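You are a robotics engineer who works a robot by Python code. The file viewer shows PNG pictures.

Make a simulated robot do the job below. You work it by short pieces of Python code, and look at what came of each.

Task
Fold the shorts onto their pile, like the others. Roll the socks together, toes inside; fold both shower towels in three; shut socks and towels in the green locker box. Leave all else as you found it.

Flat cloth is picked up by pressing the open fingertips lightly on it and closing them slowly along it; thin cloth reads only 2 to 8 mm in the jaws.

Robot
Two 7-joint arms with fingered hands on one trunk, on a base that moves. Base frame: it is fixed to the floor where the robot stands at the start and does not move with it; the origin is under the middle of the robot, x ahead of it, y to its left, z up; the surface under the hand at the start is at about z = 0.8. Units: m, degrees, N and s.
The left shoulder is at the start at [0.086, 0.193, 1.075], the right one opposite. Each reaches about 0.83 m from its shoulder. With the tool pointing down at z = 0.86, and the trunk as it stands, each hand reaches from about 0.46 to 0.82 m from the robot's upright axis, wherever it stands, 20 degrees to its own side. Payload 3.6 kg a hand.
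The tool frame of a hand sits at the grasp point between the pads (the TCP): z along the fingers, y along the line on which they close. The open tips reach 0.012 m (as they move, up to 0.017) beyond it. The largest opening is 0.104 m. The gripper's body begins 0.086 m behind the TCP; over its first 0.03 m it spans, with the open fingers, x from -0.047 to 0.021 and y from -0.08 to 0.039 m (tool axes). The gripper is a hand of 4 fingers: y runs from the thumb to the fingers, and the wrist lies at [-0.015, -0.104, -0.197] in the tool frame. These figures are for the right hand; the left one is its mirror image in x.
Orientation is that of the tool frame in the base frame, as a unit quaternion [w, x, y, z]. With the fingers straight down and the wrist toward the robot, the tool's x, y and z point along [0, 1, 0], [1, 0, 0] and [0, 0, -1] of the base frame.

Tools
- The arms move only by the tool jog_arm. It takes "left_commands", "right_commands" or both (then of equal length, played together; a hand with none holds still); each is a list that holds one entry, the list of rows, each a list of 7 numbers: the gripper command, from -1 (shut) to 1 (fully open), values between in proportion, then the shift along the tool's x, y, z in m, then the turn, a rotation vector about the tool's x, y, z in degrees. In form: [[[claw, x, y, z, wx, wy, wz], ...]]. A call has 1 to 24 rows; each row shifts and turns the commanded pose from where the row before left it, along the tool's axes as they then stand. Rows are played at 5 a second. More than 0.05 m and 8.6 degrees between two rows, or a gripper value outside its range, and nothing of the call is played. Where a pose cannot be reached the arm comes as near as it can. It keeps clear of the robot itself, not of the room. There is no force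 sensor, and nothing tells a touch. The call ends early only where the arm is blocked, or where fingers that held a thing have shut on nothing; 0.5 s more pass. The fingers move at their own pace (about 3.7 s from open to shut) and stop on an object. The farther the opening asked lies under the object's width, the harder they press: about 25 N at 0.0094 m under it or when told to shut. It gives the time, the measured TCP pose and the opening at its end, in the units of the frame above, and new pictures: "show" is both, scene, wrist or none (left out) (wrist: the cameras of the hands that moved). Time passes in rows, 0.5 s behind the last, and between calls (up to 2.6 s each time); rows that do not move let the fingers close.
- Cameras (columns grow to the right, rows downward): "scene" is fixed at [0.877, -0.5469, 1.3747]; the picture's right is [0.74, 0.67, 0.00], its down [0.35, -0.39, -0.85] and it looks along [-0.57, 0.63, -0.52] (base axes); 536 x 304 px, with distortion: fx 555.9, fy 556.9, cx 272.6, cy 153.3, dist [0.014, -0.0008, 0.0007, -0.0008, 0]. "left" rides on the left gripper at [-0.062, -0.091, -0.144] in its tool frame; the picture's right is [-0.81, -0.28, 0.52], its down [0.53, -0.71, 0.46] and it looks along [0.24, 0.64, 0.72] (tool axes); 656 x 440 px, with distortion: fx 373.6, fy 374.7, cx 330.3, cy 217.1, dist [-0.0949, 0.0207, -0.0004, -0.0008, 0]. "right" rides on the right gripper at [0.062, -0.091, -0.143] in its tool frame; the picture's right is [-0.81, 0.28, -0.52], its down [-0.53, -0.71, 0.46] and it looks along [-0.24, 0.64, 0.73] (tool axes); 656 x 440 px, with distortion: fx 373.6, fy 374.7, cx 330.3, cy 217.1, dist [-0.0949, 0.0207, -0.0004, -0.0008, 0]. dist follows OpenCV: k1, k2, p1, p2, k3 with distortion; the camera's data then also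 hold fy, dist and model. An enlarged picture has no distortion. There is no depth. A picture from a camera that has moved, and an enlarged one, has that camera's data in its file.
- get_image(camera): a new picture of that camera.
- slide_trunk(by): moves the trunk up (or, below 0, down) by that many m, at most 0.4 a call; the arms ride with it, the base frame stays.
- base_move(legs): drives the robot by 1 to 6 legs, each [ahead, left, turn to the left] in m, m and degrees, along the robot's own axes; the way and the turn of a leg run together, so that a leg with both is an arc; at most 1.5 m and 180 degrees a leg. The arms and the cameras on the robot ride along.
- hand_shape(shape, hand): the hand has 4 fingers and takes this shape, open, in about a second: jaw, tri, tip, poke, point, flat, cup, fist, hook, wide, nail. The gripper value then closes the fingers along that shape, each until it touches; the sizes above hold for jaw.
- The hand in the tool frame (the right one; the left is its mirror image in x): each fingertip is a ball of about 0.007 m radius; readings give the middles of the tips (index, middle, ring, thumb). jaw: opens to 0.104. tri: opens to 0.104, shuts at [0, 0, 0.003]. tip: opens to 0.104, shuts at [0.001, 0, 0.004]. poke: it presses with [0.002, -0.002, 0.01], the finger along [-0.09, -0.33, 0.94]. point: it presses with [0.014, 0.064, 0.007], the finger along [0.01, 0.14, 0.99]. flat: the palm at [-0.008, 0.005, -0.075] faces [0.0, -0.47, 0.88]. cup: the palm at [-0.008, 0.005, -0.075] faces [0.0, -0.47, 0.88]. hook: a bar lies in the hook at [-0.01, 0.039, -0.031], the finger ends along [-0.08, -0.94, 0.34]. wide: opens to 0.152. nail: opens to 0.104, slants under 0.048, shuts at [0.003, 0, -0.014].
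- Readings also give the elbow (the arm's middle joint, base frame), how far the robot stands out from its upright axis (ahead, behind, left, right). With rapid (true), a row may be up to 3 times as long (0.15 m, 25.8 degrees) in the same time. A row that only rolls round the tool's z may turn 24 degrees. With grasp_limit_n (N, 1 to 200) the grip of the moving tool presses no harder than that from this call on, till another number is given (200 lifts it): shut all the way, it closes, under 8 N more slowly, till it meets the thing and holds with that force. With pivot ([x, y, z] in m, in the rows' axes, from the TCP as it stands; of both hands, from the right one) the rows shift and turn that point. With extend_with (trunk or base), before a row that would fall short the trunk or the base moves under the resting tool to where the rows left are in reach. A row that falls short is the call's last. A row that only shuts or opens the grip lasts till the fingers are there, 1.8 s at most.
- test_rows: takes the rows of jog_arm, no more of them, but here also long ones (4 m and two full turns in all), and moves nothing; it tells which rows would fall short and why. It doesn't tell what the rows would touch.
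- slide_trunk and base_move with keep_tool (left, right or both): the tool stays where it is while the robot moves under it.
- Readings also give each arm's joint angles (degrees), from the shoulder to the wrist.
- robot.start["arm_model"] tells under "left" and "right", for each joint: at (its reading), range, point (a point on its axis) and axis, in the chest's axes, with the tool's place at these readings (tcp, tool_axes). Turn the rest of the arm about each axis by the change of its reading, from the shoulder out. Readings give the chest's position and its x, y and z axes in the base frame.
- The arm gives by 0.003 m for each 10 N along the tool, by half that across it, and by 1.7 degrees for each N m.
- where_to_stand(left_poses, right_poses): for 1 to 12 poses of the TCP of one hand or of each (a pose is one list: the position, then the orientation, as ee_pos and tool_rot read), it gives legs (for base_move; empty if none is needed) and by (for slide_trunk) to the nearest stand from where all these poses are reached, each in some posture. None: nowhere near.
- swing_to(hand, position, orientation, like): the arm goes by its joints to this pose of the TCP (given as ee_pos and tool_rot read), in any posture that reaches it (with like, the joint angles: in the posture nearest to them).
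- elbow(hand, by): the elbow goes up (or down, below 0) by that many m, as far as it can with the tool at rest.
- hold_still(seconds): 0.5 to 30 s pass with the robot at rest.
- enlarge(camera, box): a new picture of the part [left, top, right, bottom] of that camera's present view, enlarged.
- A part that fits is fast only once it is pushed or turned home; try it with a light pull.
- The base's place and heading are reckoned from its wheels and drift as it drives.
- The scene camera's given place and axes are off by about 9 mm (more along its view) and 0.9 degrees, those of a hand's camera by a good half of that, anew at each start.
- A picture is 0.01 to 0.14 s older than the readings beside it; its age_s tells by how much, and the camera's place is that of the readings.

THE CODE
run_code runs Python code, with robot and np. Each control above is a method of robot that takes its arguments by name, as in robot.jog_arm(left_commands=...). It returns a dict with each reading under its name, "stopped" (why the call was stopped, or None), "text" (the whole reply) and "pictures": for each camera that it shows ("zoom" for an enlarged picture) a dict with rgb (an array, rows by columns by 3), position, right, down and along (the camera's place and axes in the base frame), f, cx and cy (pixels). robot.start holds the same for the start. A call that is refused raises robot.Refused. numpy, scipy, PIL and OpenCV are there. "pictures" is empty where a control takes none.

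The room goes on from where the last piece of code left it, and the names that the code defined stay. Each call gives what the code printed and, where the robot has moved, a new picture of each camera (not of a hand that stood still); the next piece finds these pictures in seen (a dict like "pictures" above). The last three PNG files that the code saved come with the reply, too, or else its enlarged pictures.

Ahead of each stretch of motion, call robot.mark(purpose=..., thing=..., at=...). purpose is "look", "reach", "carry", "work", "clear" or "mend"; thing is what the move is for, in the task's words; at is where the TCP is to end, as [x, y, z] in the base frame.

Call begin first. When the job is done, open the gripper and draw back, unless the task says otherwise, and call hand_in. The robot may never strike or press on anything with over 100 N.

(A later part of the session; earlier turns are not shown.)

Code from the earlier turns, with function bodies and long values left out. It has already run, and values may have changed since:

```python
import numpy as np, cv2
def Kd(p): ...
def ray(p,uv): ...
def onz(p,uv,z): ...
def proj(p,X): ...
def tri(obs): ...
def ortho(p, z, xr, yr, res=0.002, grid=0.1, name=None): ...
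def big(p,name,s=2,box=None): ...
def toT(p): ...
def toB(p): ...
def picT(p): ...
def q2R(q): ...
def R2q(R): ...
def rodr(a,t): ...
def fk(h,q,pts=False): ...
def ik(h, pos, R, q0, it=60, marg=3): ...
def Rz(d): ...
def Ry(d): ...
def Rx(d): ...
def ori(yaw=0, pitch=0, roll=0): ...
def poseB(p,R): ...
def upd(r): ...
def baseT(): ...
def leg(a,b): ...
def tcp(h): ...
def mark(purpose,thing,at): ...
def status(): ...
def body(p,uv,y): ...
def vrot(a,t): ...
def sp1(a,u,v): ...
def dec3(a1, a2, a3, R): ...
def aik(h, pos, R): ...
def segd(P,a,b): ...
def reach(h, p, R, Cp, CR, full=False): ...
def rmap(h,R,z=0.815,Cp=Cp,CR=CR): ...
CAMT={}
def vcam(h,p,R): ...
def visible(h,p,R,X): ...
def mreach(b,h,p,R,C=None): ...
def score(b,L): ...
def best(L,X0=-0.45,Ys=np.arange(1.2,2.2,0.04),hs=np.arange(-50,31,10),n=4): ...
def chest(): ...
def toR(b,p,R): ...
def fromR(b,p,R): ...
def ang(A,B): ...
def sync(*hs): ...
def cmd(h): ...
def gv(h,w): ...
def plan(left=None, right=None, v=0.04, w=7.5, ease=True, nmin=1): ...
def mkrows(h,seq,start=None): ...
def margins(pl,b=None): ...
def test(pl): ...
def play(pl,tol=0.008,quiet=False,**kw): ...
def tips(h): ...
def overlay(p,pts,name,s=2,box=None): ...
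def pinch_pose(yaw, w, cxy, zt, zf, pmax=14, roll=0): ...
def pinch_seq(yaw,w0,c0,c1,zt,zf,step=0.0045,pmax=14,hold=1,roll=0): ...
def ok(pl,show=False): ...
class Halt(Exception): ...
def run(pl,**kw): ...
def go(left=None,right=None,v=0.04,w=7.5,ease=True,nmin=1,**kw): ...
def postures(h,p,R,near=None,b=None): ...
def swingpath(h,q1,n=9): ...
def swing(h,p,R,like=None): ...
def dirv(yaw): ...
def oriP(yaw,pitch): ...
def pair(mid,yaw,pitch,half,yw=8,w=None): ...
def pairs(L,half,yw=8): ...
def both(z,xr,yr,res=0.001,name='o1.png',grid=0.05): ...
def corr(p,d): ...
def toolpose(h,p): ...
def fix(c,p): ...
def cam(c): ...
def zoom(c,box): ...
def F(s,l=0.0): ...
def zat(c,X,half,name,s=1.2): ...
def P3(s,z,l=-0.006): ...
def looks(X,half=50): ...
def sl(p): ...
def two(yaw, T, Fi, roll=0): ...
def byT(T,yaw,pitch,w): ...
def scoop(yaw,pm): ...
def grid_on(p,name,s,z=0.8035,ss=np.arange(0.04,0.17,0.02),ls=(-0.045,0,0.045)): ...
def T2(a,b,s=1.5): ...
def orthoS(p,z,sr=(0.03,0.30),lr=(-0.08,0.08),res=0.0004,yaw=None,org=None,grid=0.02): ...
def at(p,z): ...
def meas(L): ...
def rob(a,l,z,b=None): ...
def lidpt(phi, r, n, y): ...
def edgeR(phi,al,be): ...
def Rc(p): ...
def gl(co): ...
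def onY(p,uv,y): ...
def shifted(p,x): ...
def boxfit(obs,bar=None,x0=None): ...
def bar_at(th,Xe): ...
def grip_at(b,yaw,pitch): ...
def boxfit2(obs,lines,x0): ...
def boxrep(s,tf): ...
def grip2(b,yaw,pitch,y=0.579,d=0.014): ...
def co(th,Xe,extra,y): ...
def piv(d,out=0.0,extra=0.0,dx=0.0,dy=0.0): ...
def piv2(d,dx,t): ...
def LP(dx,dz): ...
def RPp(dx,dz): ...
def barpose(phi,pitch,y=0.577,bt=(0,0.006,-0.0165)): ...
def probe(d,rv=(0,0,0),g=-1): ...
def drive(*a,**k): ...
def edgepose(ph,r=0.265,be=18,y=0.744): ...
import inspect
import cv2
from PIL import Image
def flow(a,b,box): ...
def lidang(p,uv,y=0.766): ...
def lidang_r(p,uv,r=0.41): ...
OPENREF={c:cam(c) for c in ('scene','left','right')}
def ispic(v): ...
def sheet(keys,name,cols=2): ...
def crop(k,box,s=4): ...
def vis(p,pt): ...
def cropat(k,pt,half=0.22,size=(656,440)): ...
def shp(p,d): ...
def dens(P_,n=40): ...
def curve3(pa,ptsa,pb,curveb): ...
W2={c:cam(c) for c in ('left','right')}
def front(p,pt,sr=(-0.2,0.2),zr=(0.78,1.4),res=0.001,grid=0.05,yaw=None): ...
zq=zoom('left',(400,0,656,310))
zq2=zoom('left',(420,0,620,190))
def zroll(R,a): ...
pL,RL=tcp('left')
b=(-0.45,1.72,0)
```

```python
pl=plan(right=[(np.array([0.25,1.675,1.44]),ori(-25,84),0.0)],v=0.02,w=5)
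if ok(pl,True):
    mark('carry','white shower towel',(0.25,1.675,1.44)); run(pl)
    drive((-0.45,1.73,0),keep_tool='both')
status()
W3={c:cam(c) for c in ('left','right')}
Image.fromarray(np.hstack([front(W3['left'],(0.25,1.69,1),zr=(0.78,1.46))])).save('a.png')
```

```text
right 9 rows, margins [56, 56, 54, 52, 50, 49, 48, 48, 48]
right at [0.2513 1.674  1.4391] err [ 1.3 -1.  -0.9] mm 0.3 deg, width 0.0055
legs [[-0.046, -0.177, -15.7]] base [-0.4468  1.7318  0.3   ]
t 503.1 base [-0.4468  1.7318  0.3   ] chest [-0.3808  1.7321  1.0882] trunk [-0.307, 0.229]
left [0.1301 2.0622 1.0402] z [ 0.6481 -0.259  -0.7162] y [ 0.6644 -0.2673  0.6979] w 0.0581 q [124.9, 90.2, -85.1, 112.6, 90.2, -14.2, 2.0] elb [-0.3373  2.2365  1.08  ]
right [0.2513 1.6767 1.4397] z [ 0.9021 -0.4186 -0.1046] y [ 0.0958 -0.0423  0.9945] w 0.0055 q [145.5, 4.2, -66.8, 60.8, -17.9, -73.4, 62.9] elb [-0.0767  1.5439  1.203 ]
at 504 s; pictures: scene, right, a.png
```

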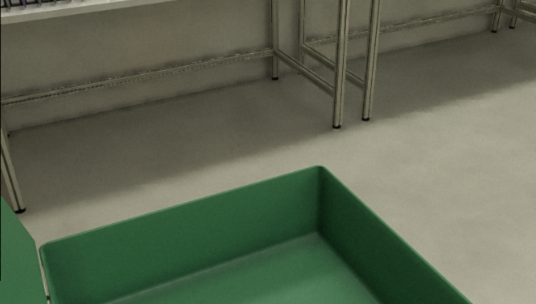

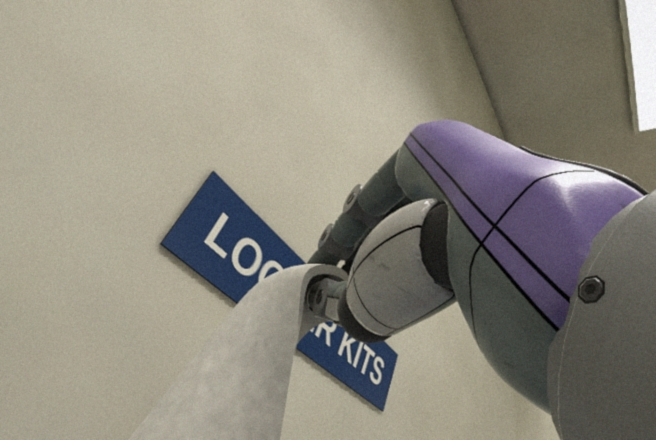

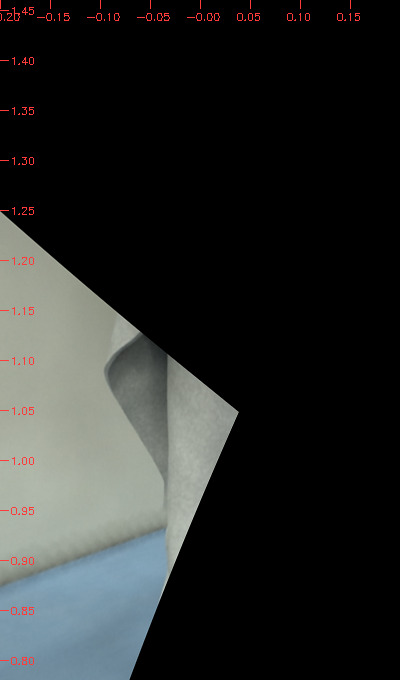

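```python
def vcam(h,p,R):
    c=CAMT[h]; q=dict(OPENREF[h]); q['position']=p+R@c['position']
    for k in ('right','down','along'): q[k]=R@c[k]
    return q
def where(h,p,R,X): return np.round(np.array(proj(vcam(h,np.array(p,float),R),np.array(X,float))))
Cg=np.array([0.18,1.70,1.17]); b=baseT()
for p,R in [((0.12,1.92,1.12),zroll(ori(-35,70),-20)),((0.12,1.92,1.12),zroll(ori(-45,75),-30)),((0.10,1.88,1.14),zroll(ori(-40,80),-35)),((0.08,1.76,1.15),zroll(ori(-25,85),-65)),((0.09,1.74,1.15),zroll(ori(-20,90),-70))]:
    print(p,where('left',p,R,Cg),where('left',p,R,Cg+[0,0,0.1]),round(mreach(b,'left',np.array(p),R)),np.round(vcam('left',np.array(p),R)['position'],3))
```

```text
(0.12, 1.92, 1.12) [592. 181.] [552.  70.] 14 [-0.06   1.937  1.109]
(0.12, 1.92, 1.12) [581. 236.] [565. 123.] 18 [-0.057  1.957  1.111]
(0.1, 1.88, 1.14) [556. 289.] [555. 168.] 7 [-0.08   1.897  1.127]
(0.08, 1.76, 1.15) [452. 314.] [533. 195.] 7 [-0.095  1.722  1.18 ]
(0.09, 1.74, 1.15) [431. 318.] [530. 206.] 14 [-0.082  1.689  1.177]
at 504 s; pictures: none, as the robot has not moved
```

```python
for p,R in [((0.14,1.92,1.13),zroll(ori(-50,75),-35)),((0.16,1.90,1.13),zroll(ori(-55,75),-45)),((0.14,1.80,1.15),zroll(ori(-40,85),-60)),((0.12,1.76,1.15),zroll(ori(-30,90),-70)),((0.12,1.76,1.13),zroll(ori(-30,100),-70)),((0.18,1.70,1.17),zroll(ori(-30,95),-70))]:
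    print(p,where('left',p,R,Cg),where('left',p,R,Cg+[0,0,0.1]),round(mreach(b,'left',np.array(p),R)),np.round(vcam('left',np.array(p),R)['position'],3))
    try: print('    ',str(postures('left',np.array(p),R))[:300])
    except Exception as e: print(e)
print([j['range'] for j in robot.start['arm_model']['left']['joints']] if 'joints' in robot.start['arm_model']['left'] else robot.start['arm_model']['left'].keys())
```

```text
(0.14, 1.92, 1.13) [591. 259.] [586. 138.] 24 [-0.035  1.968  1.13 ]
     [([100, 76, -60, 119, -33, -14, 154], 18, [0.182, 0.488, 1.049]), ([120, 77, -83, 119, -45, -18, 169], 2, [0.18, 0.49, 1.074]), ([168, -18, 138, 119, -26, -108, -95], 2, [0.317, 0.117, 1.272]), ([164, -21, 134, 119, -21, -110, -89], 1, [0.324, 0.099, 1.254]), ([90, -23, 49, 119, 42, -95, -16], 0, [0
(0.16, 1.9, 1.13) [593. 279.] [614. 147.] 28 [-0.011  1.956  1.147]
     [([109, 71, -69, 116, -14, -14, 145], 26, [0.209, 0.479, 1.056]), ([125, 72, -87, 116, -29, -16, 164], 8, [0.206, 0.48, 1.081]), ([154, 70, -122, 116, -47, -23, -171], 0, [0.205, 0.476, 1.13]), ([165, 67, -135, 116, -52, -27, -163], 5, [0.205, 0.471, 1.154]), ([168, -20, 140, 116, -27, -100, -85], 1
(0.14, 1.8, 1.15) [493. 338.] [573. 193.] 12 [-0.04   1.808  1.171]
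     [([131, 50, -93, 131, -9, -74, 158], 13, [0.305, 0.412, 1.105]), ([140, 49, -102, 131, -8, -74, 163], 8, [0.302, 0.41, 1.132]), ([147, 48, -111, 131, -8, -75, 169], 2, [0.299, 0.405, 1.158]), ([65, -19, -3, 131, -1, -60, 47], 3, [0.261, 0.088, 0.842]), ([66, -14, -5, 131, -2, -61, 54], 8, [0.267, 0.
(0.12, 1.76, 1.15) [441. 328.] [549. 205.] 13 [-0.058  1.74   1.177]
     [([135, 32, -96, 130, -4, -104, 168], 4, [0.359, 0.332, 1.128]), ([158, 25, -119, 130, 10, -102, -170], 2, [0.334, 0.303, 1.229]), ([163, 23, -124, 130, 13, -101, -164], 7, [0.325, 0.29, 1.251]), ([167, 20, -129, 130, 17, -100, -158], 2, [0.315, 0.275, 1.271]), ([62, -18, -23, 130, -37, -63, 81], 4,
(0.12, 1.76, 1.13) [449. 324.] [555. 217.] 15 [-0.06   1.741  1.132]
     [([146, 24, -119, 128, -7, -110, -168], 4, [0.361, 0.298, 1.175]), ([151, 22, -124, 128, -3, -111, -162], 4, [0.357, 0.285, 1.198]), ([155, 19, -128, 128, 2, -111, -156], 3, [0.351, 0.27, 1.22]), ([159, 15, -133, 128, 6, -111, -150], 4, [0.344, 0.254, 1.239]), ([163, 12, -136, 128, 10, -110, -144], 
(0.18, 1.7, 1.17) [329. 288.] [471. 144.] 33 [0.    1.681 1.184]
     [([133, 20, -94, 110, -8, -96, 169], 2, [0.384, 0.269, 1.121]), ([152, 15, -115, 110, 7, -97, -170], 1, [0.362, 0.246, 1.21]), ([156, 13, -120, 110, 11, -96, -165], 6, [0.353, 0.235, 1.229]), ([160, 10, -124, 110, 14, -95, -160], 9, [0.344, 0.223, 1.248]), ([164, 7, -128, 110, 18, -93, -155], 6, [0.
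dict_keys(['at', 'range', 'point', 'axis', 'slides', 'tcp', 'tool_axes'])
at 504 s; pictures: none, as the robot has not moved
```

```python
sync('left')
p1=np.array([0.14,1.92,1.13]); R1=zroll(ori(-48,75),-25)
print(where('left',p1,R1,Cg))
pl=plan(left=[(p1,R1,0.055)],v=0.03,w=7)
if ok(pl,True):
    mark('reach','white shower towel',p1); run(pl)
status()
V1=cam('left'); V1z=zoom('left',(440,60,656,420))
Image.fromarray(np.hstack([front(V1,(0.22,1.69,1),zr=(0.9,1.46),res=0.0008),front(V1z,(0.22,1.69,1),zr=(0.9,1.46),res=0.0008)])).save('a.png')
```

```text
[576. 236.]
left 7 rows, margins [30, 29, 29, 28, 27, 27, 26]
left at [0.1398 1.9207 1.1302] err [-0.2  0.7  0.2] mm 0.1 deg, width 0.0562
t 507.9 base [-0.4467  1.7319  0.3   ] chest [-0.3805  1.7319  1.0879] trunk [-0.307, 0.229]
left [0.1398 1.9207 1.1302] z [ 0.6474 -0.717  -0.2584] y [0.4693 0.108  0.8764] w 0.0562 q [69.7, 63.4, -21.6, 117.1, 38.2, -7.2, 62.9] elb [-0.2565  2.1989  0.971 ]
right [0.2518 1.6762 1.4394] z [ 0.901  -0.4209 -0.1046] y [ 0.0956 -0.0424  0.9945] w 0.0055 q [145.6, 4.2, -66.9, 60.7, -17.8, -73.4, 62.9] elb [-0.0767  1.5439  1.203 ]
at 508 s; pictures: scene, left, a.png
```

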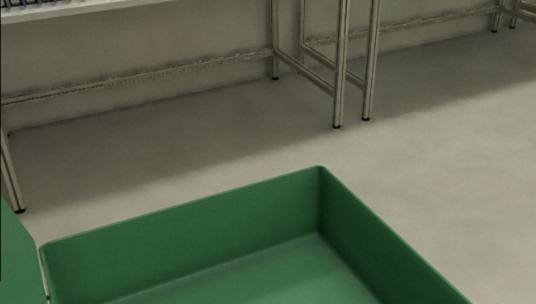

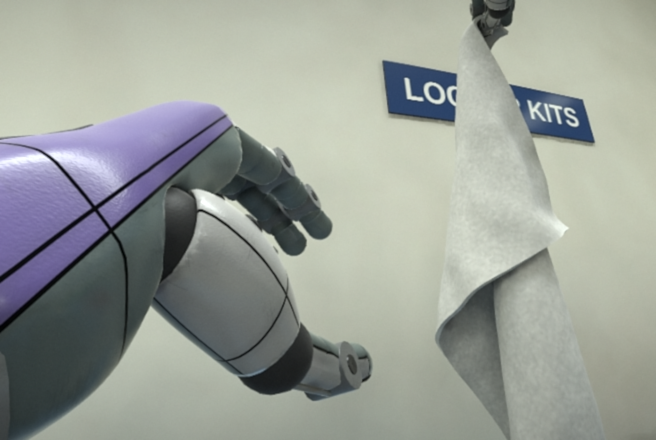

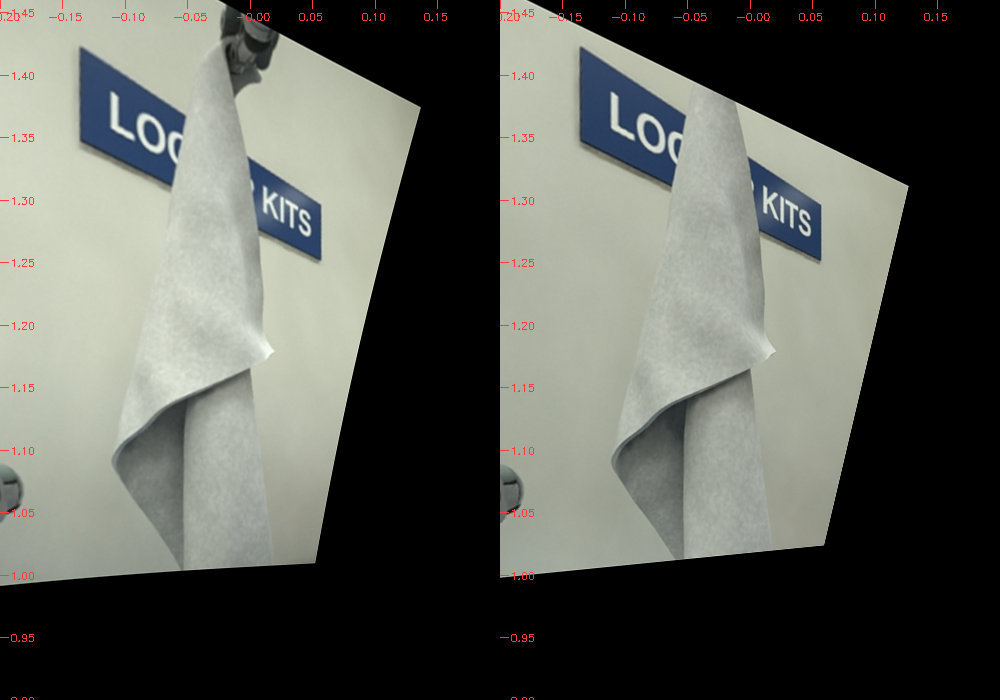

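```python
V1c=zoom('left',(500,170,620,290))
p2=np.array([0.115,1.775,1.15]); R2=zroll(ori(-30,88),-55)
print(where('left',p2,R2,[0.19,1.70,1.175]))
pl=plan(left=[(p2,R2,0.055)],v=0.03,w=7)
if ok(pl,True):
    mark('reach','white shower towel',p2); run(pl)
status()
V2=cam('left'); V2c=zoom('left',(340,180,560,400))
sheet([V1c,V2c],'a.png')
```

```text
[462. 315.]
left 7 rows, margins [23, 18, 13, 10, 9, 9, 10]
STOPPED: stopped in row 5 (left hand): the arm was blocked; the commanded pose is now the measured one
left at [0.1309 1.8651 1.1372] err [ 15.9  90.1 -12.8] mm 24.8 deg, width 0.0562
OFF PATH: time_s: 510.5
left_ee_pos: [1.7078, -0.7609, 1.1372]
left_tool_rot: [0.427, 0.743, -0.173, -0.485]
left_grip_width: 0.0562
left_shape: jaw
left_fingertips: [[-0.0061, 0.035, 0.005], [0.0104, 0.0354, 0.0037], [0.0281, 0.0366, 0.0001], [-0.0006, -0.0359, 0.0029]]
left_joint angles: [64.7, 36.5, -12.4, 129.5, 13.3, -36.1, 71.9]
left_elbow: [2.05, -0.522, 0.873]
right_ee_pos: [1.4888, -0.81, 1.4394]
r
Traceback (most recent call last):
  File "code249", line 6, in <module>
    mark('reach','white shower towel',p2); run(pl)
                                           ~~~^^^^
Halt: off path
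at 511 s; pictures: scene, left, 904_zoom.png
```

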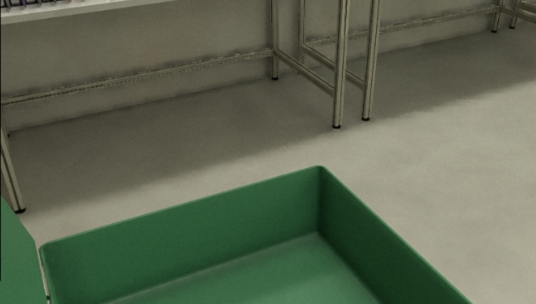

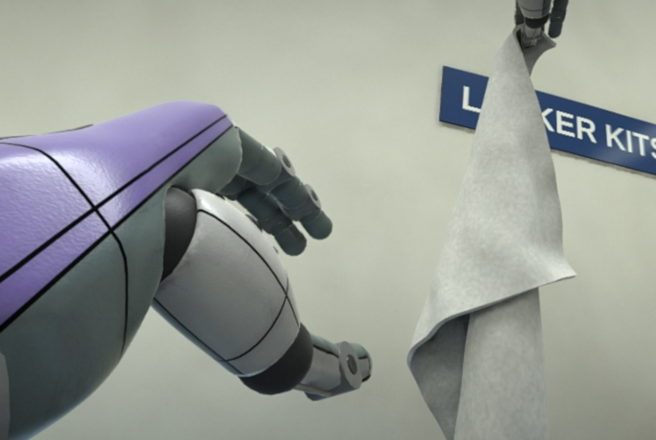

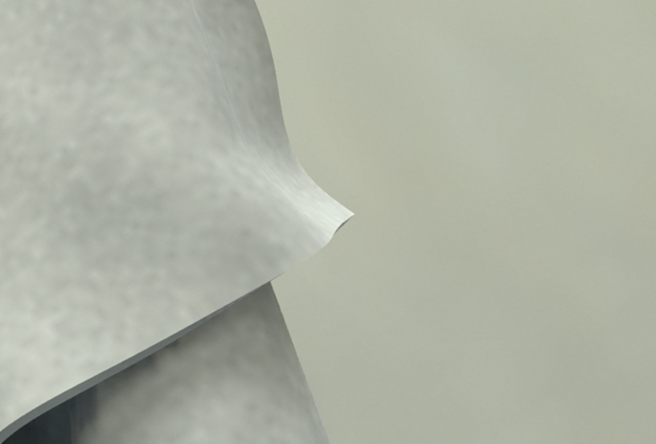

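```python
sync('left'); status()
V2=cam('left'); V2c=zoom('left',(480,200,620,340))
am=robot.start['arm_model']['left']
for k,v in am.items(): print(k,np.round(np.array(v,float),3).tolist())
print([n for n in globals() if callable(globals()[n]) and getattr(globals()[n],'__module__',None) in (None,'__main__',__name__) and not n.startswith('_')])
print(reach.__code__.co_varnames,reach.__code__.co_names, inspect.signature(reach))
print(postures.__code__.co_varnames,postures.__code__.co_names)
sheet([V1c,V2c],'a.png')
```

```text
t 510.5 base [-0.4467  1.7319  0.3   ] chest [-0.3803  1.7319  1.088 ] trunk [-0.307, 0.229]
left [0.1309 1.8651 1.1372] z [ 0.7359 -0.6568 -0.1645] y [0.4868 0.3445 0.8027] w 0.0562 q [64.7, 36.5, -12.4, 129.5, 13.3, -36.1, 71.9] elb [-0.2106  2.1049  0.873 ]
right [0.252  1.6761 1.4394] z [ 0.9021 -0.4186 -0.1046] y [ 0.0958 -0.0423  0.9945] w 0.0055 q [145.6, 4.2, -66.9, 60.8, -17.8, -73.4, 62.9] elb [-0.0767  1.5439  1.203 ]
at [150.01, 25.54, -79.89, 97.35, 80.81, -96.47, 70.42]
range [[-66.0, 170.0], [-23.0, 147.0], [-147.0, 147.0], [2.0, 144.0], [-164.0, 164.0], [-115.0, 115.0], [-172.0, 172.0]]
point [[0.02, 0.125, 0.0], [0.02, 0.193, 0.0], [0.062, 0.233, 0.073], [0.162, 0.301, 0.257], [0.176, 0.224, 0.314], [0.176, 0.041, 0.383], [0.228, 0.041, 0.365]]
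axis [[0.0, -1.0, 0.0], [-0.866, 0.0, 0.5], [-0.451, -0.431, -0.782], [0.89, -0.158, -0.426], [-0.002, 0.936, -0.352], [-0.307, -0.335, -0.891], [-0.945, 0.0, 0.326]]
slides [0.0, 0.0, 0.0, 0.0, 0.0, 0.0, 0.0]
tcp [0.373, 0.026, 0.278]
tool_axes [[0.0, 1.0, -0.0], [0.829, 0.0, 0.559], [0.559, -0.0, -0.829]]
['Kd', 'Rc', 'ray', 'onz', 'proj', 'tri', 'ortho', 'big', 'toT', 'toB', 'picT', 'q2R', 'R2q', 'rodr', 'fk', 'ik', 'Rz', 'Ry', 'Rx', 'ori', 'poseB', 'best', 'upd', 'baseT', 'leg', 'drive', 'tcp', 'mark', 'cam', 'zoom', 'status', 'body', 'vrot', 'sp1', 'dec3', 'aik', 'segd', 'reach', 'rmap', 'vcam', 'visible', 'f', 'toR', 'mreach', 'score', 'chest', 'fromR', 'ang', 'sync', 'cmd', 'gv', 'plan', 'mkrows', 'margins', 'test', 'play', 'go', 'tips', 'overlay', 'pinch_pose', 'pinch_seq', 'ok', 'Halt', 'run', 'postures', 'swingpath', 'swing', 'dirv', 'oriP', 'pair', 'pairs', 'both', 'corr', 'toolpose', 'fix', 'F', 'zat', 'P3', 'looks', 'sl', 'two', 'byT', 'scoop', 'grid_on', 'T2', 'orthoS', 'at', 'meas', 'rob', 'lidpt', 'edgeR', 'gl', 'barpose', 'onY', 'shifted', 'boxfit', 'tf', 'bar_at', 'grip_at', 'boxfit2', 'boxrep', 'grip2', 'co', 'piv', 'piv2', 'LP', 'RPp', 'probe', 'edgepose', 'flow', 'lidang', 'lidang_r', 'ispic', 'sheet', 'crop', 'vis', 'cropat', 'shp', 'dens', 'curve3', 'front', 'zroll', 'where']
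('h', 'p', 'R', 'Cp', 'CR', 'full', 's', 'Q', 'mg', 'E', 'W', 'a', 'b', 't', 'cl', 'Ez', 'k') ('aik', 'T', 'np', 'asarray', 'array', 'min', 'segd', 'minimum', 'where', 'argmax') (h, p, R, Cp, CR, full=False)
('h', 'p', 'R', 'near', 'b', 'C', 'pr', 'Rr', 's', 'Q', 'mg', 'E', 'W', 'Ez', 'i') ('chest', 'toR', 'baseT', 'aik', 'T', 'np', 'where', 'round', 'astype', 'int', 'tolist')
at 513 s; pictures: a.png
```

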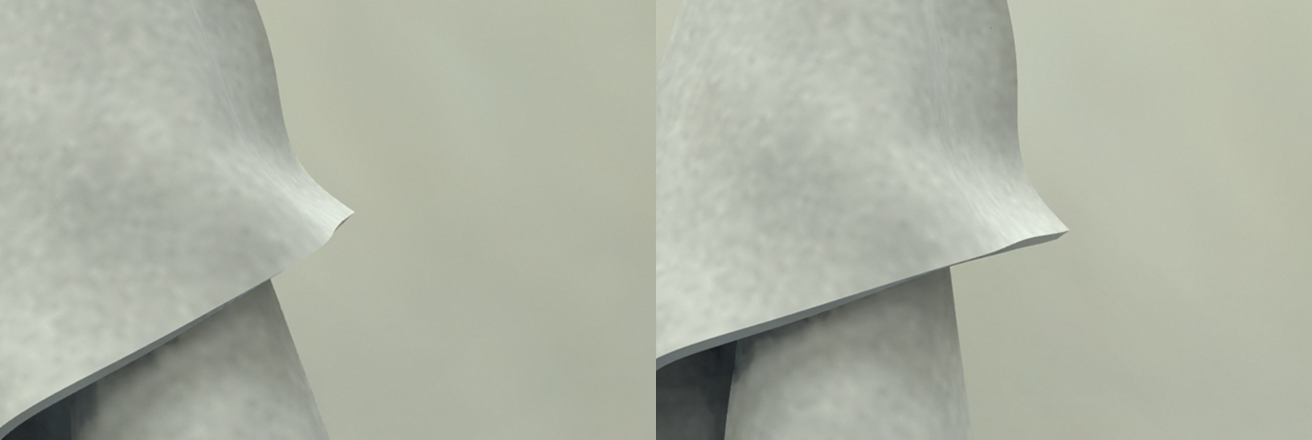

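```python
print(V1c['position'],V2c['position'])
print('tip',tri([(V1c,(353,214)),(V2c,(412,233))]))
print('side bulge',tri([(V1,(436,335)),(V2,(409,356))]))
# texture stereo
def stereo(pa,pb,uvs,dr=(0.2,0.5),win=14):
    ga=cv2.GaussianBlur(cv2.cvtColor(pa['rgb'],cv2.COLOR_RGB2GRAY).astype(np.float32),(0,0),1.2); gb=cv2.GaussianBlur(cv2.cvtColor(pb['rgb'],cv2.COLOR_RGB2GRAY).astype(np.float32),(0,0),1.2)
    ga=ga-cv2.GaussianBlur(ga,(0,0),8); gb=gb-cv2.GaussianBlur(gb,(0,0),8)
    out=[]
    for uv in uvs:
        gx,gy=np.meshgrid(np.arange(-win,win+1,2),np.arange(-win,win+1,2)); U=np.c_[gx.ravel()+uv[0],gy.ravel()+uv[1]].astype(np.float32)
        A=cv2.remap(ga,U[:,0].reshape(1,-1),U[:,1].reshape(1,-1),cv2.INTER_LINEAR).ravel(); A=A-A.mean()
        D=np.array([ray(pa,u)[1] if isinstance(ray(pa,u),tuple) else ray(pa,u) for u in U]); D=D/(D@D.mean(0))[:,None]
        bestc=(-1,None)
        for d in np.arange(dr[0],dr[1],0.002):
            X=np.array(pa['position'])+d*D; V=np.array(proj(pb,X)).astype(np.float32)
            for oy in (-3,0,3):
                B_=cv2.remap(gb,V[:,0].reshape(1,-1),V[:,1].reshape(1,-1)+oy,cv2.INTER_LINEAR).ravel(); B_=B_-B_.mean()
                c=A@B_/(np.linalg.norm(A)*np.linalg.norm(B_)+1e-9)
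                if c>bestc[0]: bestc=(c,X.mean(0))
        out.append(bestc); print(uv,round(float(bestc[0]),2),np.round(bestc[1],4))
    return out
o_=stereo(V2c,V1c,[(340,215),(290,215),(230,235),(150,255),(60,280),(320,150),(320,90),(320,30),(230,120),(120,120),(220,370),(130,400)],(0.25,0.45),24)
```

```text
[-0.03    1.9673  1.1123] [-0.0453  1.8829  1.1235]
tip (array([0.2425, 1.6296, 1.1895]), [0.00014039218368260643, 0.00014039218368277624])
side bulge (array([0.3286, 1.7475, 1.095 ]), [0.001768364098205968, 0.0017683640982061944])
(340, 215) 0.52 [0.2202 1.6698 1.1855]
(290, 215) 0.39 [0.213  1.6892 1.1814]
(230, 235) 0.92 [0.2168 1.7028 1.1743]
(150, 255) 0.86 [0.2309 1.7154 1.168 ]
(60, 280) 0.83 [0.2496 1.7302 1.1597]
(320, 150) 0.35 [0.2464 1.655  1.2096]
(320, 90) 0.39 [0.2445 1.6565 1.227 ]
(320, 30) 0.69 [0.2434 1.6573 1.2451]
(230, 120) 0.82 [0.2218 1.7    1.2058]
(120, 120) 0.9 [0.2414 1.7196 1.2058]
(220, 370) 0.93 [0.2288 1.6964 1.1416]
(130, 400) 0.66 [0.242  1.7127 1.1308]
at 513 s; pictures: none, as the robot has not moved
```

```python
b=baseT()
for C in [(0.22,1.66,1.185),(0.22,1.72,1.185),(0.17,1.70,1.185)]:
  for ro in (0,-25):
    print(C,ro,[(yw,[round(mreach(b,'left',np.array(C),zroll(ori(yw,pt),ro))) for pt in (90,105,120,135)]) for yw in (0,-15,-30,-45)])
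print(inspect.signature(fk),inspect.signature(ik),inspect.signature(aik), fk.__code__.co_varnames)
print(postures('left',np.array([0.22,1.66,1.185]),ori(-20,110)))
```

```text
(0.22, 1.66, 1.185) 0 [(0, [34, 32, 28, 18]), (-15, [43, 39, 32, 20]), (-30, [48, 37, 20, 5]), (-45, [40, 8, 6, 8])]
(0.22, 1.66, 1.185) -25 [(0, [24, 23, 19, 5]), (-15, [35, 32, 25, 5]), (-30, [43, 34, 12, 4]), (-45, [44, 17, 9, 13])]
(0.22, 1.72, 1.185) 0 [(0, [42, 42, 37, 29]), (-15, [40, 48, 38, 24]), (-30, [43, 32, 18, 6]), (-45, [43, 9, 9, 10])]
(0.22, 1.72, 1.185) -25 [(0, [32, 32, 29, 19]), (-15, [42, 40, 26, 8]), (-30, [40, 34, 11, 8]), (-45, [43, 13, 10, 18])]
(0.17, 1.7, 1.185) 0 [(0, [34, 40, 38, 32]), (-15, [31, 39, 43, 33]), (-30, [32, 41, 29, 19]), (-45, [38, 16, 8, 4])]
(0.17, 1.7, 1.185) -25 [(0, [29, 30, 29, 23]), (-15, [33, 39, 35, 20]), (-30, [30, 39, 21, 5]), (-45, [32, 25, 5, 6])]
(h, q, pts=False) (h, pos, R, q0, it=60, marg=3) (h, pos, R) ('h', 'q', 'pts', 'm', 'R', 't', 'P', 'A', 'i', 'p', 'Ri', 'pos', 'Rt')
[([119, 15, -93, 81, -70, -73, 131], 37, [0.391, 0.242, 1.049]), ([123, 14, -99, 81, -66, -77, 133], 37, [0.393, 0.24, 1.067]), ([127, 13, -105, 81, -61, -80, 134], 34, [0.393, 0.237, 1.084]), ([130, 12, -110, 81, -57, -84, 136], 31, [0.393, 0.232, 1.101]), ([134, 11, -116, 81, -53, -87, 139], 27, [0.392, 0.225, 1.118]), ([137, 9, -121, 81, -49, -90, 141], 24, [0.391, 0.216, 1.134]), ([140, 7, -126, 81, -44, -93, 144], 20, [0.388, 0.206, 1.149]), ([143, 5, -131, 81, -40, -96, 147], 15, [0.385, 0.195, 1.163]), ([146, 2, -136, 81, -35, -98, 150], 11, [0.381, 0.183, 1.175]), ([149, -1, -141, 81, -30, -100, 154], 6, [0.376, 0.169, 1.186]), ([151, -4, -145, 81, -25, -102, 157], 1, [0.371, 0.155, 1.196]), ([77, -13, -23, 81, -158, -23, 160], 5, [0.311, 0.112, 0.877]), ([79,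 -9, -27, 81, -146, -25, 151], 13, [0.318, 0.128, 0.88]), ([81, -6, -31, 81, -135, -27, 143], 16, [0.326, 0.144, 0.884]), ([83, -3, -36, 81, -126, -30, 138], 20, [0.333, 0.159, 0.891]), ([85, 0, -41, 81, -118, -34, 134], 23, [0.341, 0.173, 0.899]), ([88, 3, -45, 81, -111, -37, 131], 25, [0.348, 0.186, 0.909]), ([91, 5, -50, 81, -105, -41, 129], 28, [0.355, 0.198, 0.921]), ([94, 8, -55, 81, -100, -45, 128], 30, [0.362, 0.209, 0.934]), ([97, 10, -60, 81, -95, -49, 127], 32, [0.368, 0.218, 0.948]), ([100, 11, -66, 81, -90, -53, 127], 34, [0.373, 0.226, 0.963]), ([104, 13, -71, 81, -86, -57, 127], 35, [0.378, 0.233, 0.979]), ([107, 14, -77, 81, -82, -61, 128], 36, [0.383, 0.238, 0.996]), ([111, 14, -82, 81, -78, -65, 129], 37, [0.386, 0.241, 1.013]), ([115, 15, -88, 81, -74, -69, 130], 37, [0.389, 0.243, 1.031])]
at 513 s; pictures: none, as the robot has not moved
```

```python
mark('mend','white shower towel',tcp('right')[0]+np.array([-0.18,0,0]))
b0=baseT(); drive((-0.63,1.73,0)); b1=baseT(); print(np.array(b1)-np.array(b0))
dB_=np.array([b1[0]-b0[0],b1[1]-b0[1],0])
Cg=np.array([0.225,1.66,1.185])+dB_
p3=Cg+np.array([-0.085,0.035,-0.04]); R3=ori(-20,105)
print(where('left',p3,R3,Cg),where('left',p3,R3,Cg+[0.02,-0.03,0]))
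pl=plan(left=[(p3,R3,0.06)],v=0.03,w=7)
print(ok(pl,True))
```

```text
legs [[-0.183, -0.001, -0.3]] base [-0.6293  1.7296  0.4   ]
[-0.1826 -0.0023  0.1   ]
[401. 312.] [444. 317.]
left 8 rows, margins [14, 14, 16, 19, 22, 27, 32, 35]
True
at 515 s; pictures: scene, right, left
```

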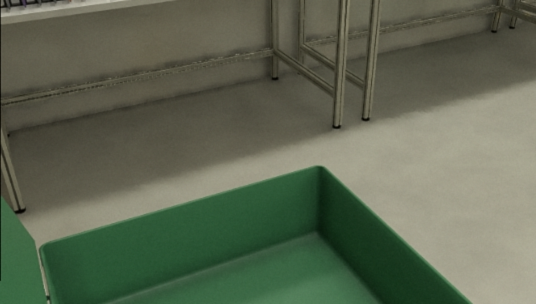

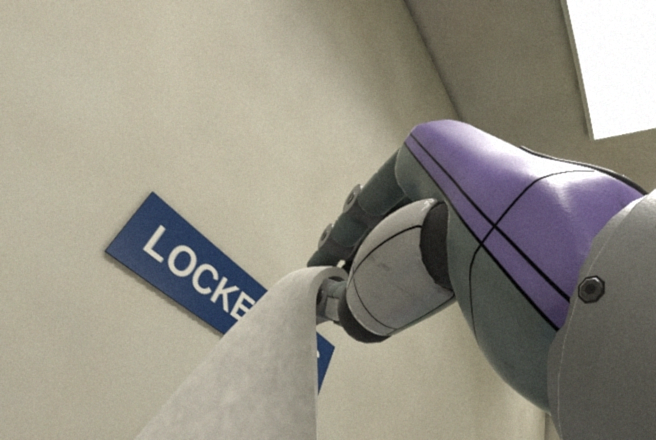

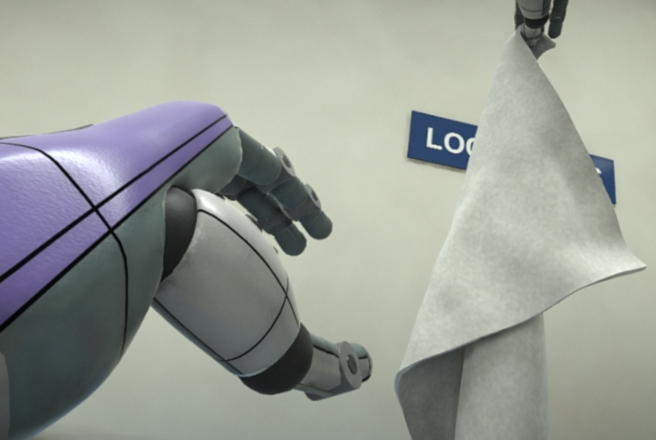

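```python
V3=cam('left'); V3c=zoom('left',(500,190,656,350))
d=np.abs(V3['rgb'].astype(int)-seen['left']['rgb'].astype(int)).sum(2)
sheet([V3,V3c],'a.png')
for D in (0.25,0.30,0.35):
    o,dv=ray(V3,(646,267)) if isinstance(ray(V3,(646,267)),tuple) else (V3['position'],ray(V3,(646,267)))
    print(D,np.round(o+D*dv/np.linalg.norm(dv),3),np.linalg.norm(o+D*dv/np.linalg.norm(dv)-tcp('right')[0]))
print(tcp('right')[0],tcp('left')[0])
```

```text
0.25 [-0.067  1.696  1.171] 0.3016442054608979
0.3 [-0.035  1.659  1.181] 0.2791560384012007
0.35 [-0.003  1.622  1.19 ] 0.2643235911975488
[0.0694 1.6742 1.4391] [-0.0521  1.8633  1.1372]
at 518 s; pictures: a.png
```

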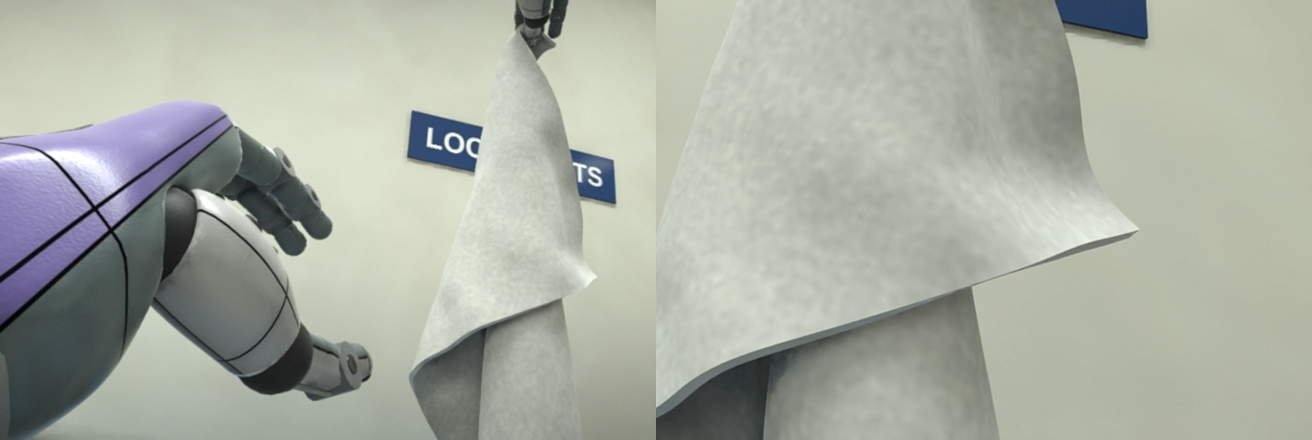

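```python
mark('reach','white shower towel',p3); run(pl); status()
```

```text
left at [-0.0434  1.6925  1.1448] err [-0.8 -0.2 -0.2] mm 0.1 deg, width 0.0581
t 520.8 base [-0.6296  1.7296  0.4   ] chest [-0.5636  1.73    1.0875] trunk [-0.307, 0.229]
left [-0.0434  1.6925  1.1448] z [ 0.9073 -0.3299  0.2608] y [-0.2454  0.0883  0.9654] w 0.0581 q [55.0, -20.4, -14.8, 108.3, -53.4, 11.5, 43.6] elb [-0.4163  1.8076  0.816 ]
right [0.0686 1.6741 1.4393] z [ 0.901  -0.4209 -0.1046] y [ 0.0956 -0.0424  0.9945] w 0.0055 q [145.6, 4.2, -66.9, 60.7, -17.7, -73.3, 62.9] elb [-0.2601  1.542   1.203 ]
at 521 s; pictures: scene, left
```

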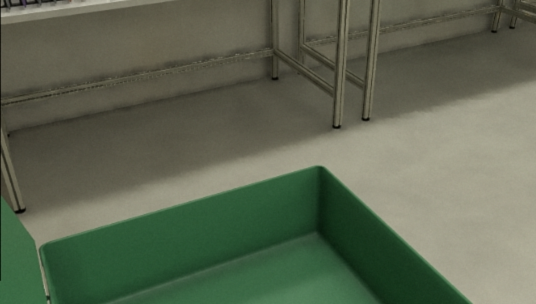

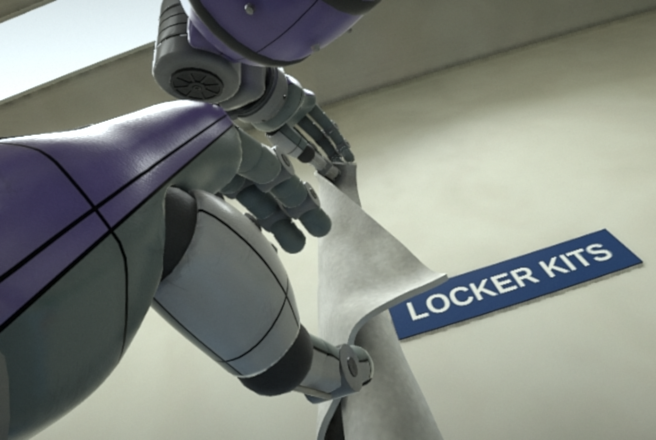

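```python
V4=cam('left'); V4c=zoom('left',(300,200,540,400))
sheet([V4,V4c],'a.png')
```

```text
at 523 s; pictures: a.png
```

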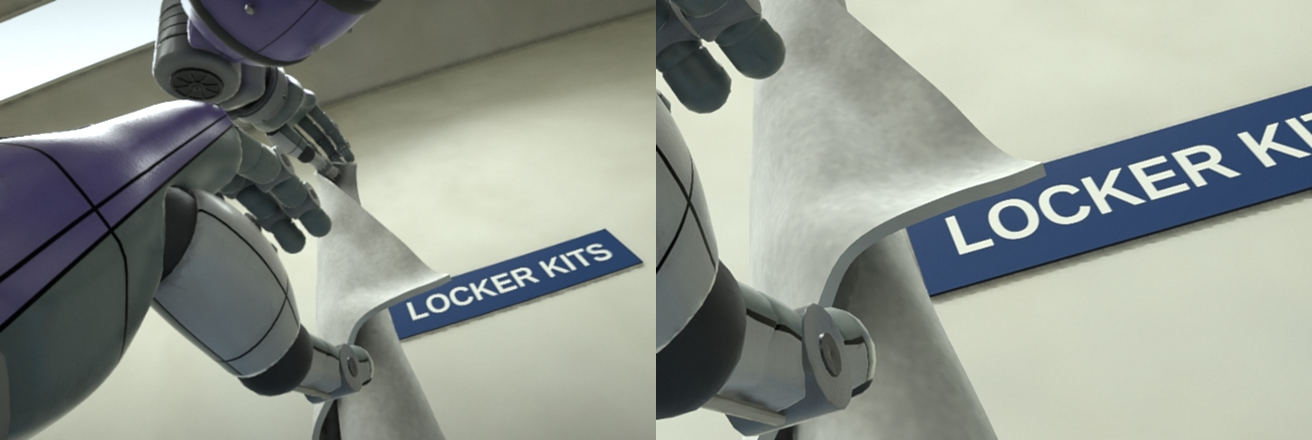

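```python
V1s,V2s=shp(V1c,dB_),shp(V2c,dB_)
print(tri([(V4c,(387,163)),(V1s,(353,214))]))
print(tri([(V4c,(387,163)),(V2s,(412,233))]))
print(tri([(V4c,(387,163)),(V3c,(481,232))]))
print('lower edge (outer line)')
E=curve3(V4c,[(387,163),(340,177),(290,195),(240,215),(200,240),(178,265),(165,300)],V2s,[(412,233),(350,242),(293,265),(200,293),(100,323),(0,357)])
print('short edge')
E=curve3(V4c,[(350,160),(320,138),(290,108),(250,70),(195,15)],V2s,[(412,233),(385,205),(367,172),(361,120),(359,60),(352,0)])
for D in (0.3,): print('inner bundle',stereo(V4c,V2s,[(230,330),(250,400),(200,130),(250,140),(150,220)],(0.22,0.36),24))
```

```text
(array([0.0578, 1.6159, 1.1988]), [0.011672734134694657, 0.011672734134694976])
(array([0.0536, 1.6194, 1.1963]), [0.012134379532557277, 0.012134379532557414])
(array([0.0313, 1.6177, 1.1888]), [0.0015160020943688162, 0.0015160020943688409])
lower edge (outer line)
(387, 163) [0.0536 1.6194 1.1963] 0.0121 [412. 233.]
(340, 177) [0.0418 1.6351 1.1908] 0.0076 [412. 233.]
(290, 195) [0.0298 1.6508 1.1846] 0.0028 [412. 233.]
(240, 215) [0.0217 1.6664 1.1789] 0.0 [391. 236.]
(200, 240) [0.022  1.6802 1.1741] 0.0002 [339. 247.]
(178, 265) [0.0236 1.6882 1.1693] 0.0001 [304. 260.]
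(165, 300) [0.0317 1.6951 1.1647] 0.0001 [256. 276.]
short edge
(350, 160) [0.0984 1.6117 1.2545] 0.0 [359.  56.]
(320, 138) [0.0887 1.6211 1.2626] 0.0001 [354.  20.]
(290, 108) [0.0719 1.6323 1.2644] 0.0031 [352.   0.]
(250, 70) [0.0441 1.6489 1.2561] 0.0087 [352.   0.]
(195, 15) [0.0094 1.669  1.2451] 0.0157 [352.   0.]
(230, 330) 0.37 [0.0254 1.6786 1.1454]
(250, 400) 0.35 [0.0273 1.6784 1.1262]
(200, 130) 0.24 [0.044  1.6702 1.2421]
(250, 140) 0.31 [0.0457 1.6535 1.2312]
(150, 220) 0.38 [0.0076 1.6919 1.1747]
inner bundle [(np.float32(0.36920723), array([0.0254, 1.6786, 1.1454])), (np.float32(0.35037598), array([0.0273, 1.6784, 1.1262])), (np.float32(0.24334534), array([0.044 , 1.6702, 1.2421])), (np.float32(0.31462932), array([0.0457, 1.6535, 1.2312])), (np.float32(0.37840402), array([0.0076, 1.6919, 1.1747]))]
at 523 s; pictures: none, as the robot has not moved
```

```python
V4d=zoom('left',(300,200,540,400))
print(flow(V4c,V4d,(330,130,420,200)))
print('lower edge')
E=curve3(V4c,[(387,163),(340,177),(290,195),(240,215),(200,240),(178,265),(165,300)],V3c,[(481,232),(420,247),(370,268),(313,287),(200,327),(100,353),(45,378),(0,408)])
print('short edge')
E=curve3(V4c,[(365,161),(350,158),(320,138),(290,108),(250,70),(195,15)],V3c,[(481,232),(455,210),(432,178),(426,130),(421,70),(402,0)])
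```

```text
(array([0.61, 0.51], dtype=float32), 0.883)
lower edge
(387, 163) [0.0313 1.6177 1.1888] 0.0015 [481. 232.]
(340, 177) [0.0226 1.6338 1.1832] 0.0002 [465. 236.]
(290, 195) [0.0173 1.6506 1.1775] 0.0002 [428. 245.]
(240, 215) [0.0115 1.6666 1.1708] 0.0002 [393. 258.]
(200, 240) [0.0098 1.6795 1.1647] 0.0001 [355. 273.]
(178, 265) [0.0124 1.6873 1.1605] 0.0 [321. 284.]
(165, 300) [0.0191 1.6935 1.1558] 0.0003 [283. 298.]
short edge
(365, 161) [0.0492 1.6183 1.209 ] 0.0001 [431. 172.]
(350, 158) [0.0434 1.6238 1.2072] 0.0001 [431. 172.]
(320, 138) [0.0359 1.6316 1.213 ] 0.0001 [428. 146.]
(290, 108) [0.031  1.6374 1.2264] 0.0 [423.  98.]
(250, 70) [0.026  1.646  1.2463] 0.0001 [410.  28.]
(195, 15) [0.0021 1.6632 1.248 ] 0.0062 [402.   0.]
at 523 s; pictures: 921_zoom.png
```

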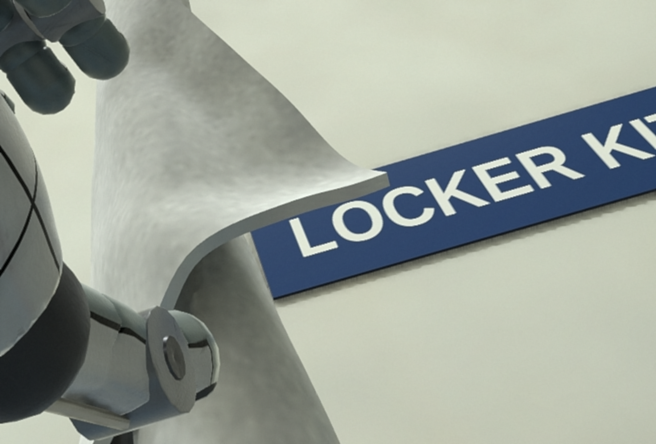

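```python
Pc=np.array([0.030,1.638,1.190]); R4=ori(-6,117); z4=R4[:,2]
pl=plan(left=[(Pc-0.055*z4,R4,0.045),(Pc-0.025*z4,R4,0.044)],v=0.015,w=5)
if ok(pl,True):
    mark('reach','white shower towel',Pc); run(pl)
status()
```

```text
left 7 rows, margins [38, 41, 37, 33, 31, 30, 29]
left at [0.007  1.6398 1.1782] err [-0.9 -0.5 -0.5] mm 0.2 deg, width 0.0445
t 526.9 base [-0.6296  1.7296  0.4   ] chest [-0.5636  1.73    1.0877] trunk [-0.307, 0.229]
left [0.007  1.6398 1.1782] z [ 0.8861 -0.0947  0.4537] y [-0.4515  0.0445  0.8912] w 0.0445 q [88.4, -1.8, -53.0, 77.5, 68.2, 54.1, -63.8] elb [-0.2848  1.8906  0.91  ]
right [0.0687 1.6742 1.4392] z [ 0.901  -0.4209 -0.1046] y [ 0.0956 -0.0424  0.9945] w 0.0055 q [145.6, 4.2, -66.9, 60.7, -17.8, -73.3, 62.9] elb [-0.2601  1.542   1.203 ]
at 527 s; pictures: scene, left
```

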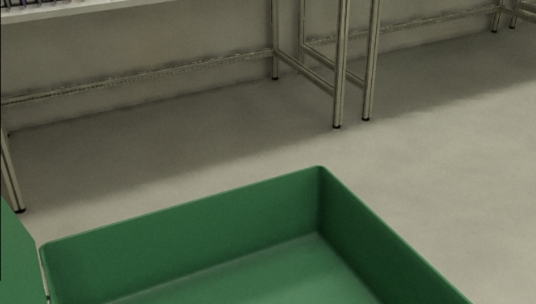

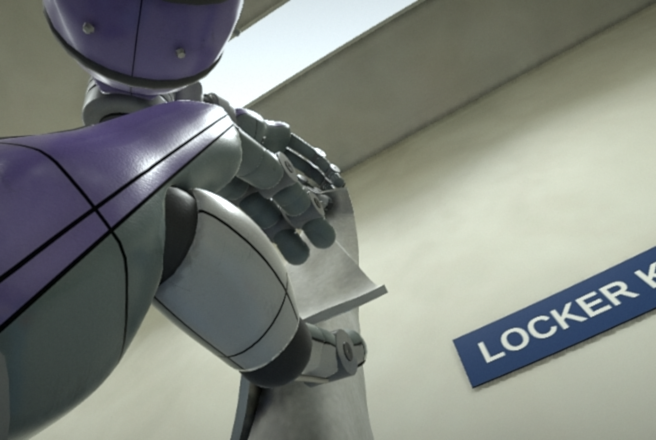

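```python
V5=cam('left'); V5c=zoom('left',(260,180,460,380))
im=V5c['rgb'].copy()
for X,c in ((Pc,(255,0,0)),(np.array([0.031,1.618,1.187]),(0,255,0)),(np.array([0.017,1.65,1.176]),(0,0,255))):
    u=np.array(proj(V5c,X)).ravel(); cv2.circle(im,(int(u[0]),int(u[1])),4,c,1)
Image.fromarray(im).resize((984,666)).save('a.png')
```

```text
at 527 s; pictures: a.png
```

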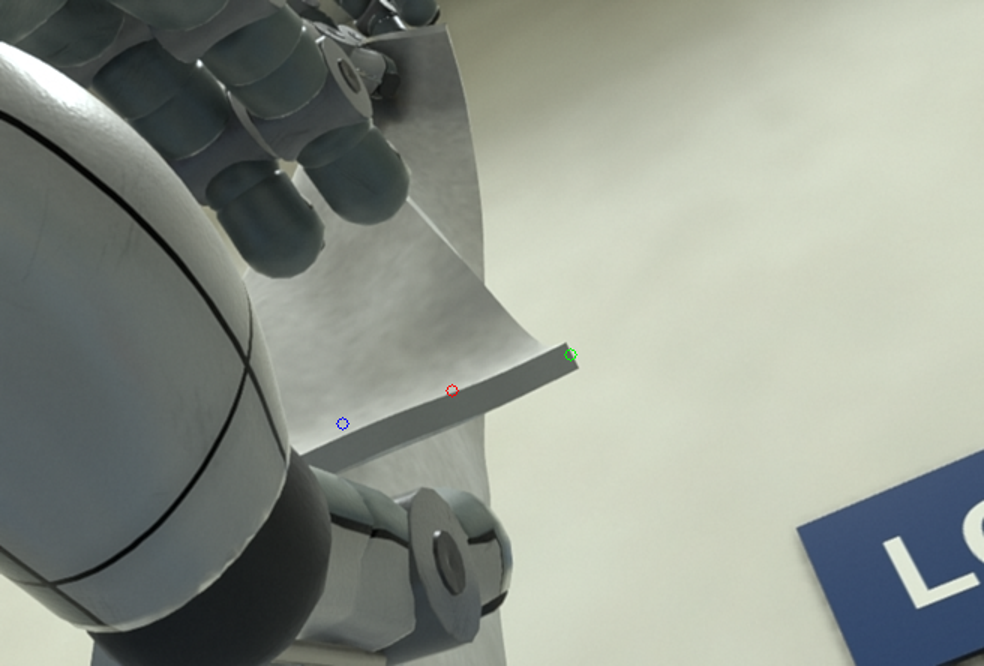

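```python
print(tri([(V5c,(381,237)),(V4d,(387,184)),(V3c,(480,235))]))
Pg=Pc+0.004*z4+np.array([0,0.003,0])
pl=plan(left=[(Pg,R4,0.04)],v=0.012)
if ok(pl):
    run(pl)
    pl=plan(left=[(Pg,R4,0.0)],nmin=9); run(pl,grasp_limit_n=15)
status()
V6c=zoom('left',(240,180,440,380)); big(V6c,'a.png',1.5)
```

```text
(array([0.0328, 1.6185, 1.1864]), [0.0016484346091463925, 0.002174001025593916, 0.0005848409002301005])
left at [0.0334 1.6402 1.1912] err [-0.1 -0.4 -0.6] mm 0.2 deg, width 0.041
left at [0.0332 1.6403 1.1913] err [-0.3 -0.4 -0.5] mm 0.2 deg, width 0.0113
t 531.3 base [-0.6296  1.7296  0.4   ] chest [-0.5636  1.7301  1.0877] trunk [-0.307, 0.229]
left [0.0332 1.6403 1.1913] z [ 0.8869 -0.0944  0.4522] y [-0.45    0.0446  0.8919] w 0.0113 q [95.2, -1.7, -56.7, 70.1, 73.0, 57.4, -60.6] elb [-0.2677  1.8904  0.941 ]
right [0.0687 1.6744 1.4392] z [ 0.901  -0.4209 -0.1046] y [ 0.0956 -0.0424  0.9945] w 0.0055 q [145.6, 4.2, -66.9, 60.7, -17.8, -73.3, 62.9] elb [-0.2601  1.542   1.203 ]
at 532 s; pictures: scene, left, a.png
```

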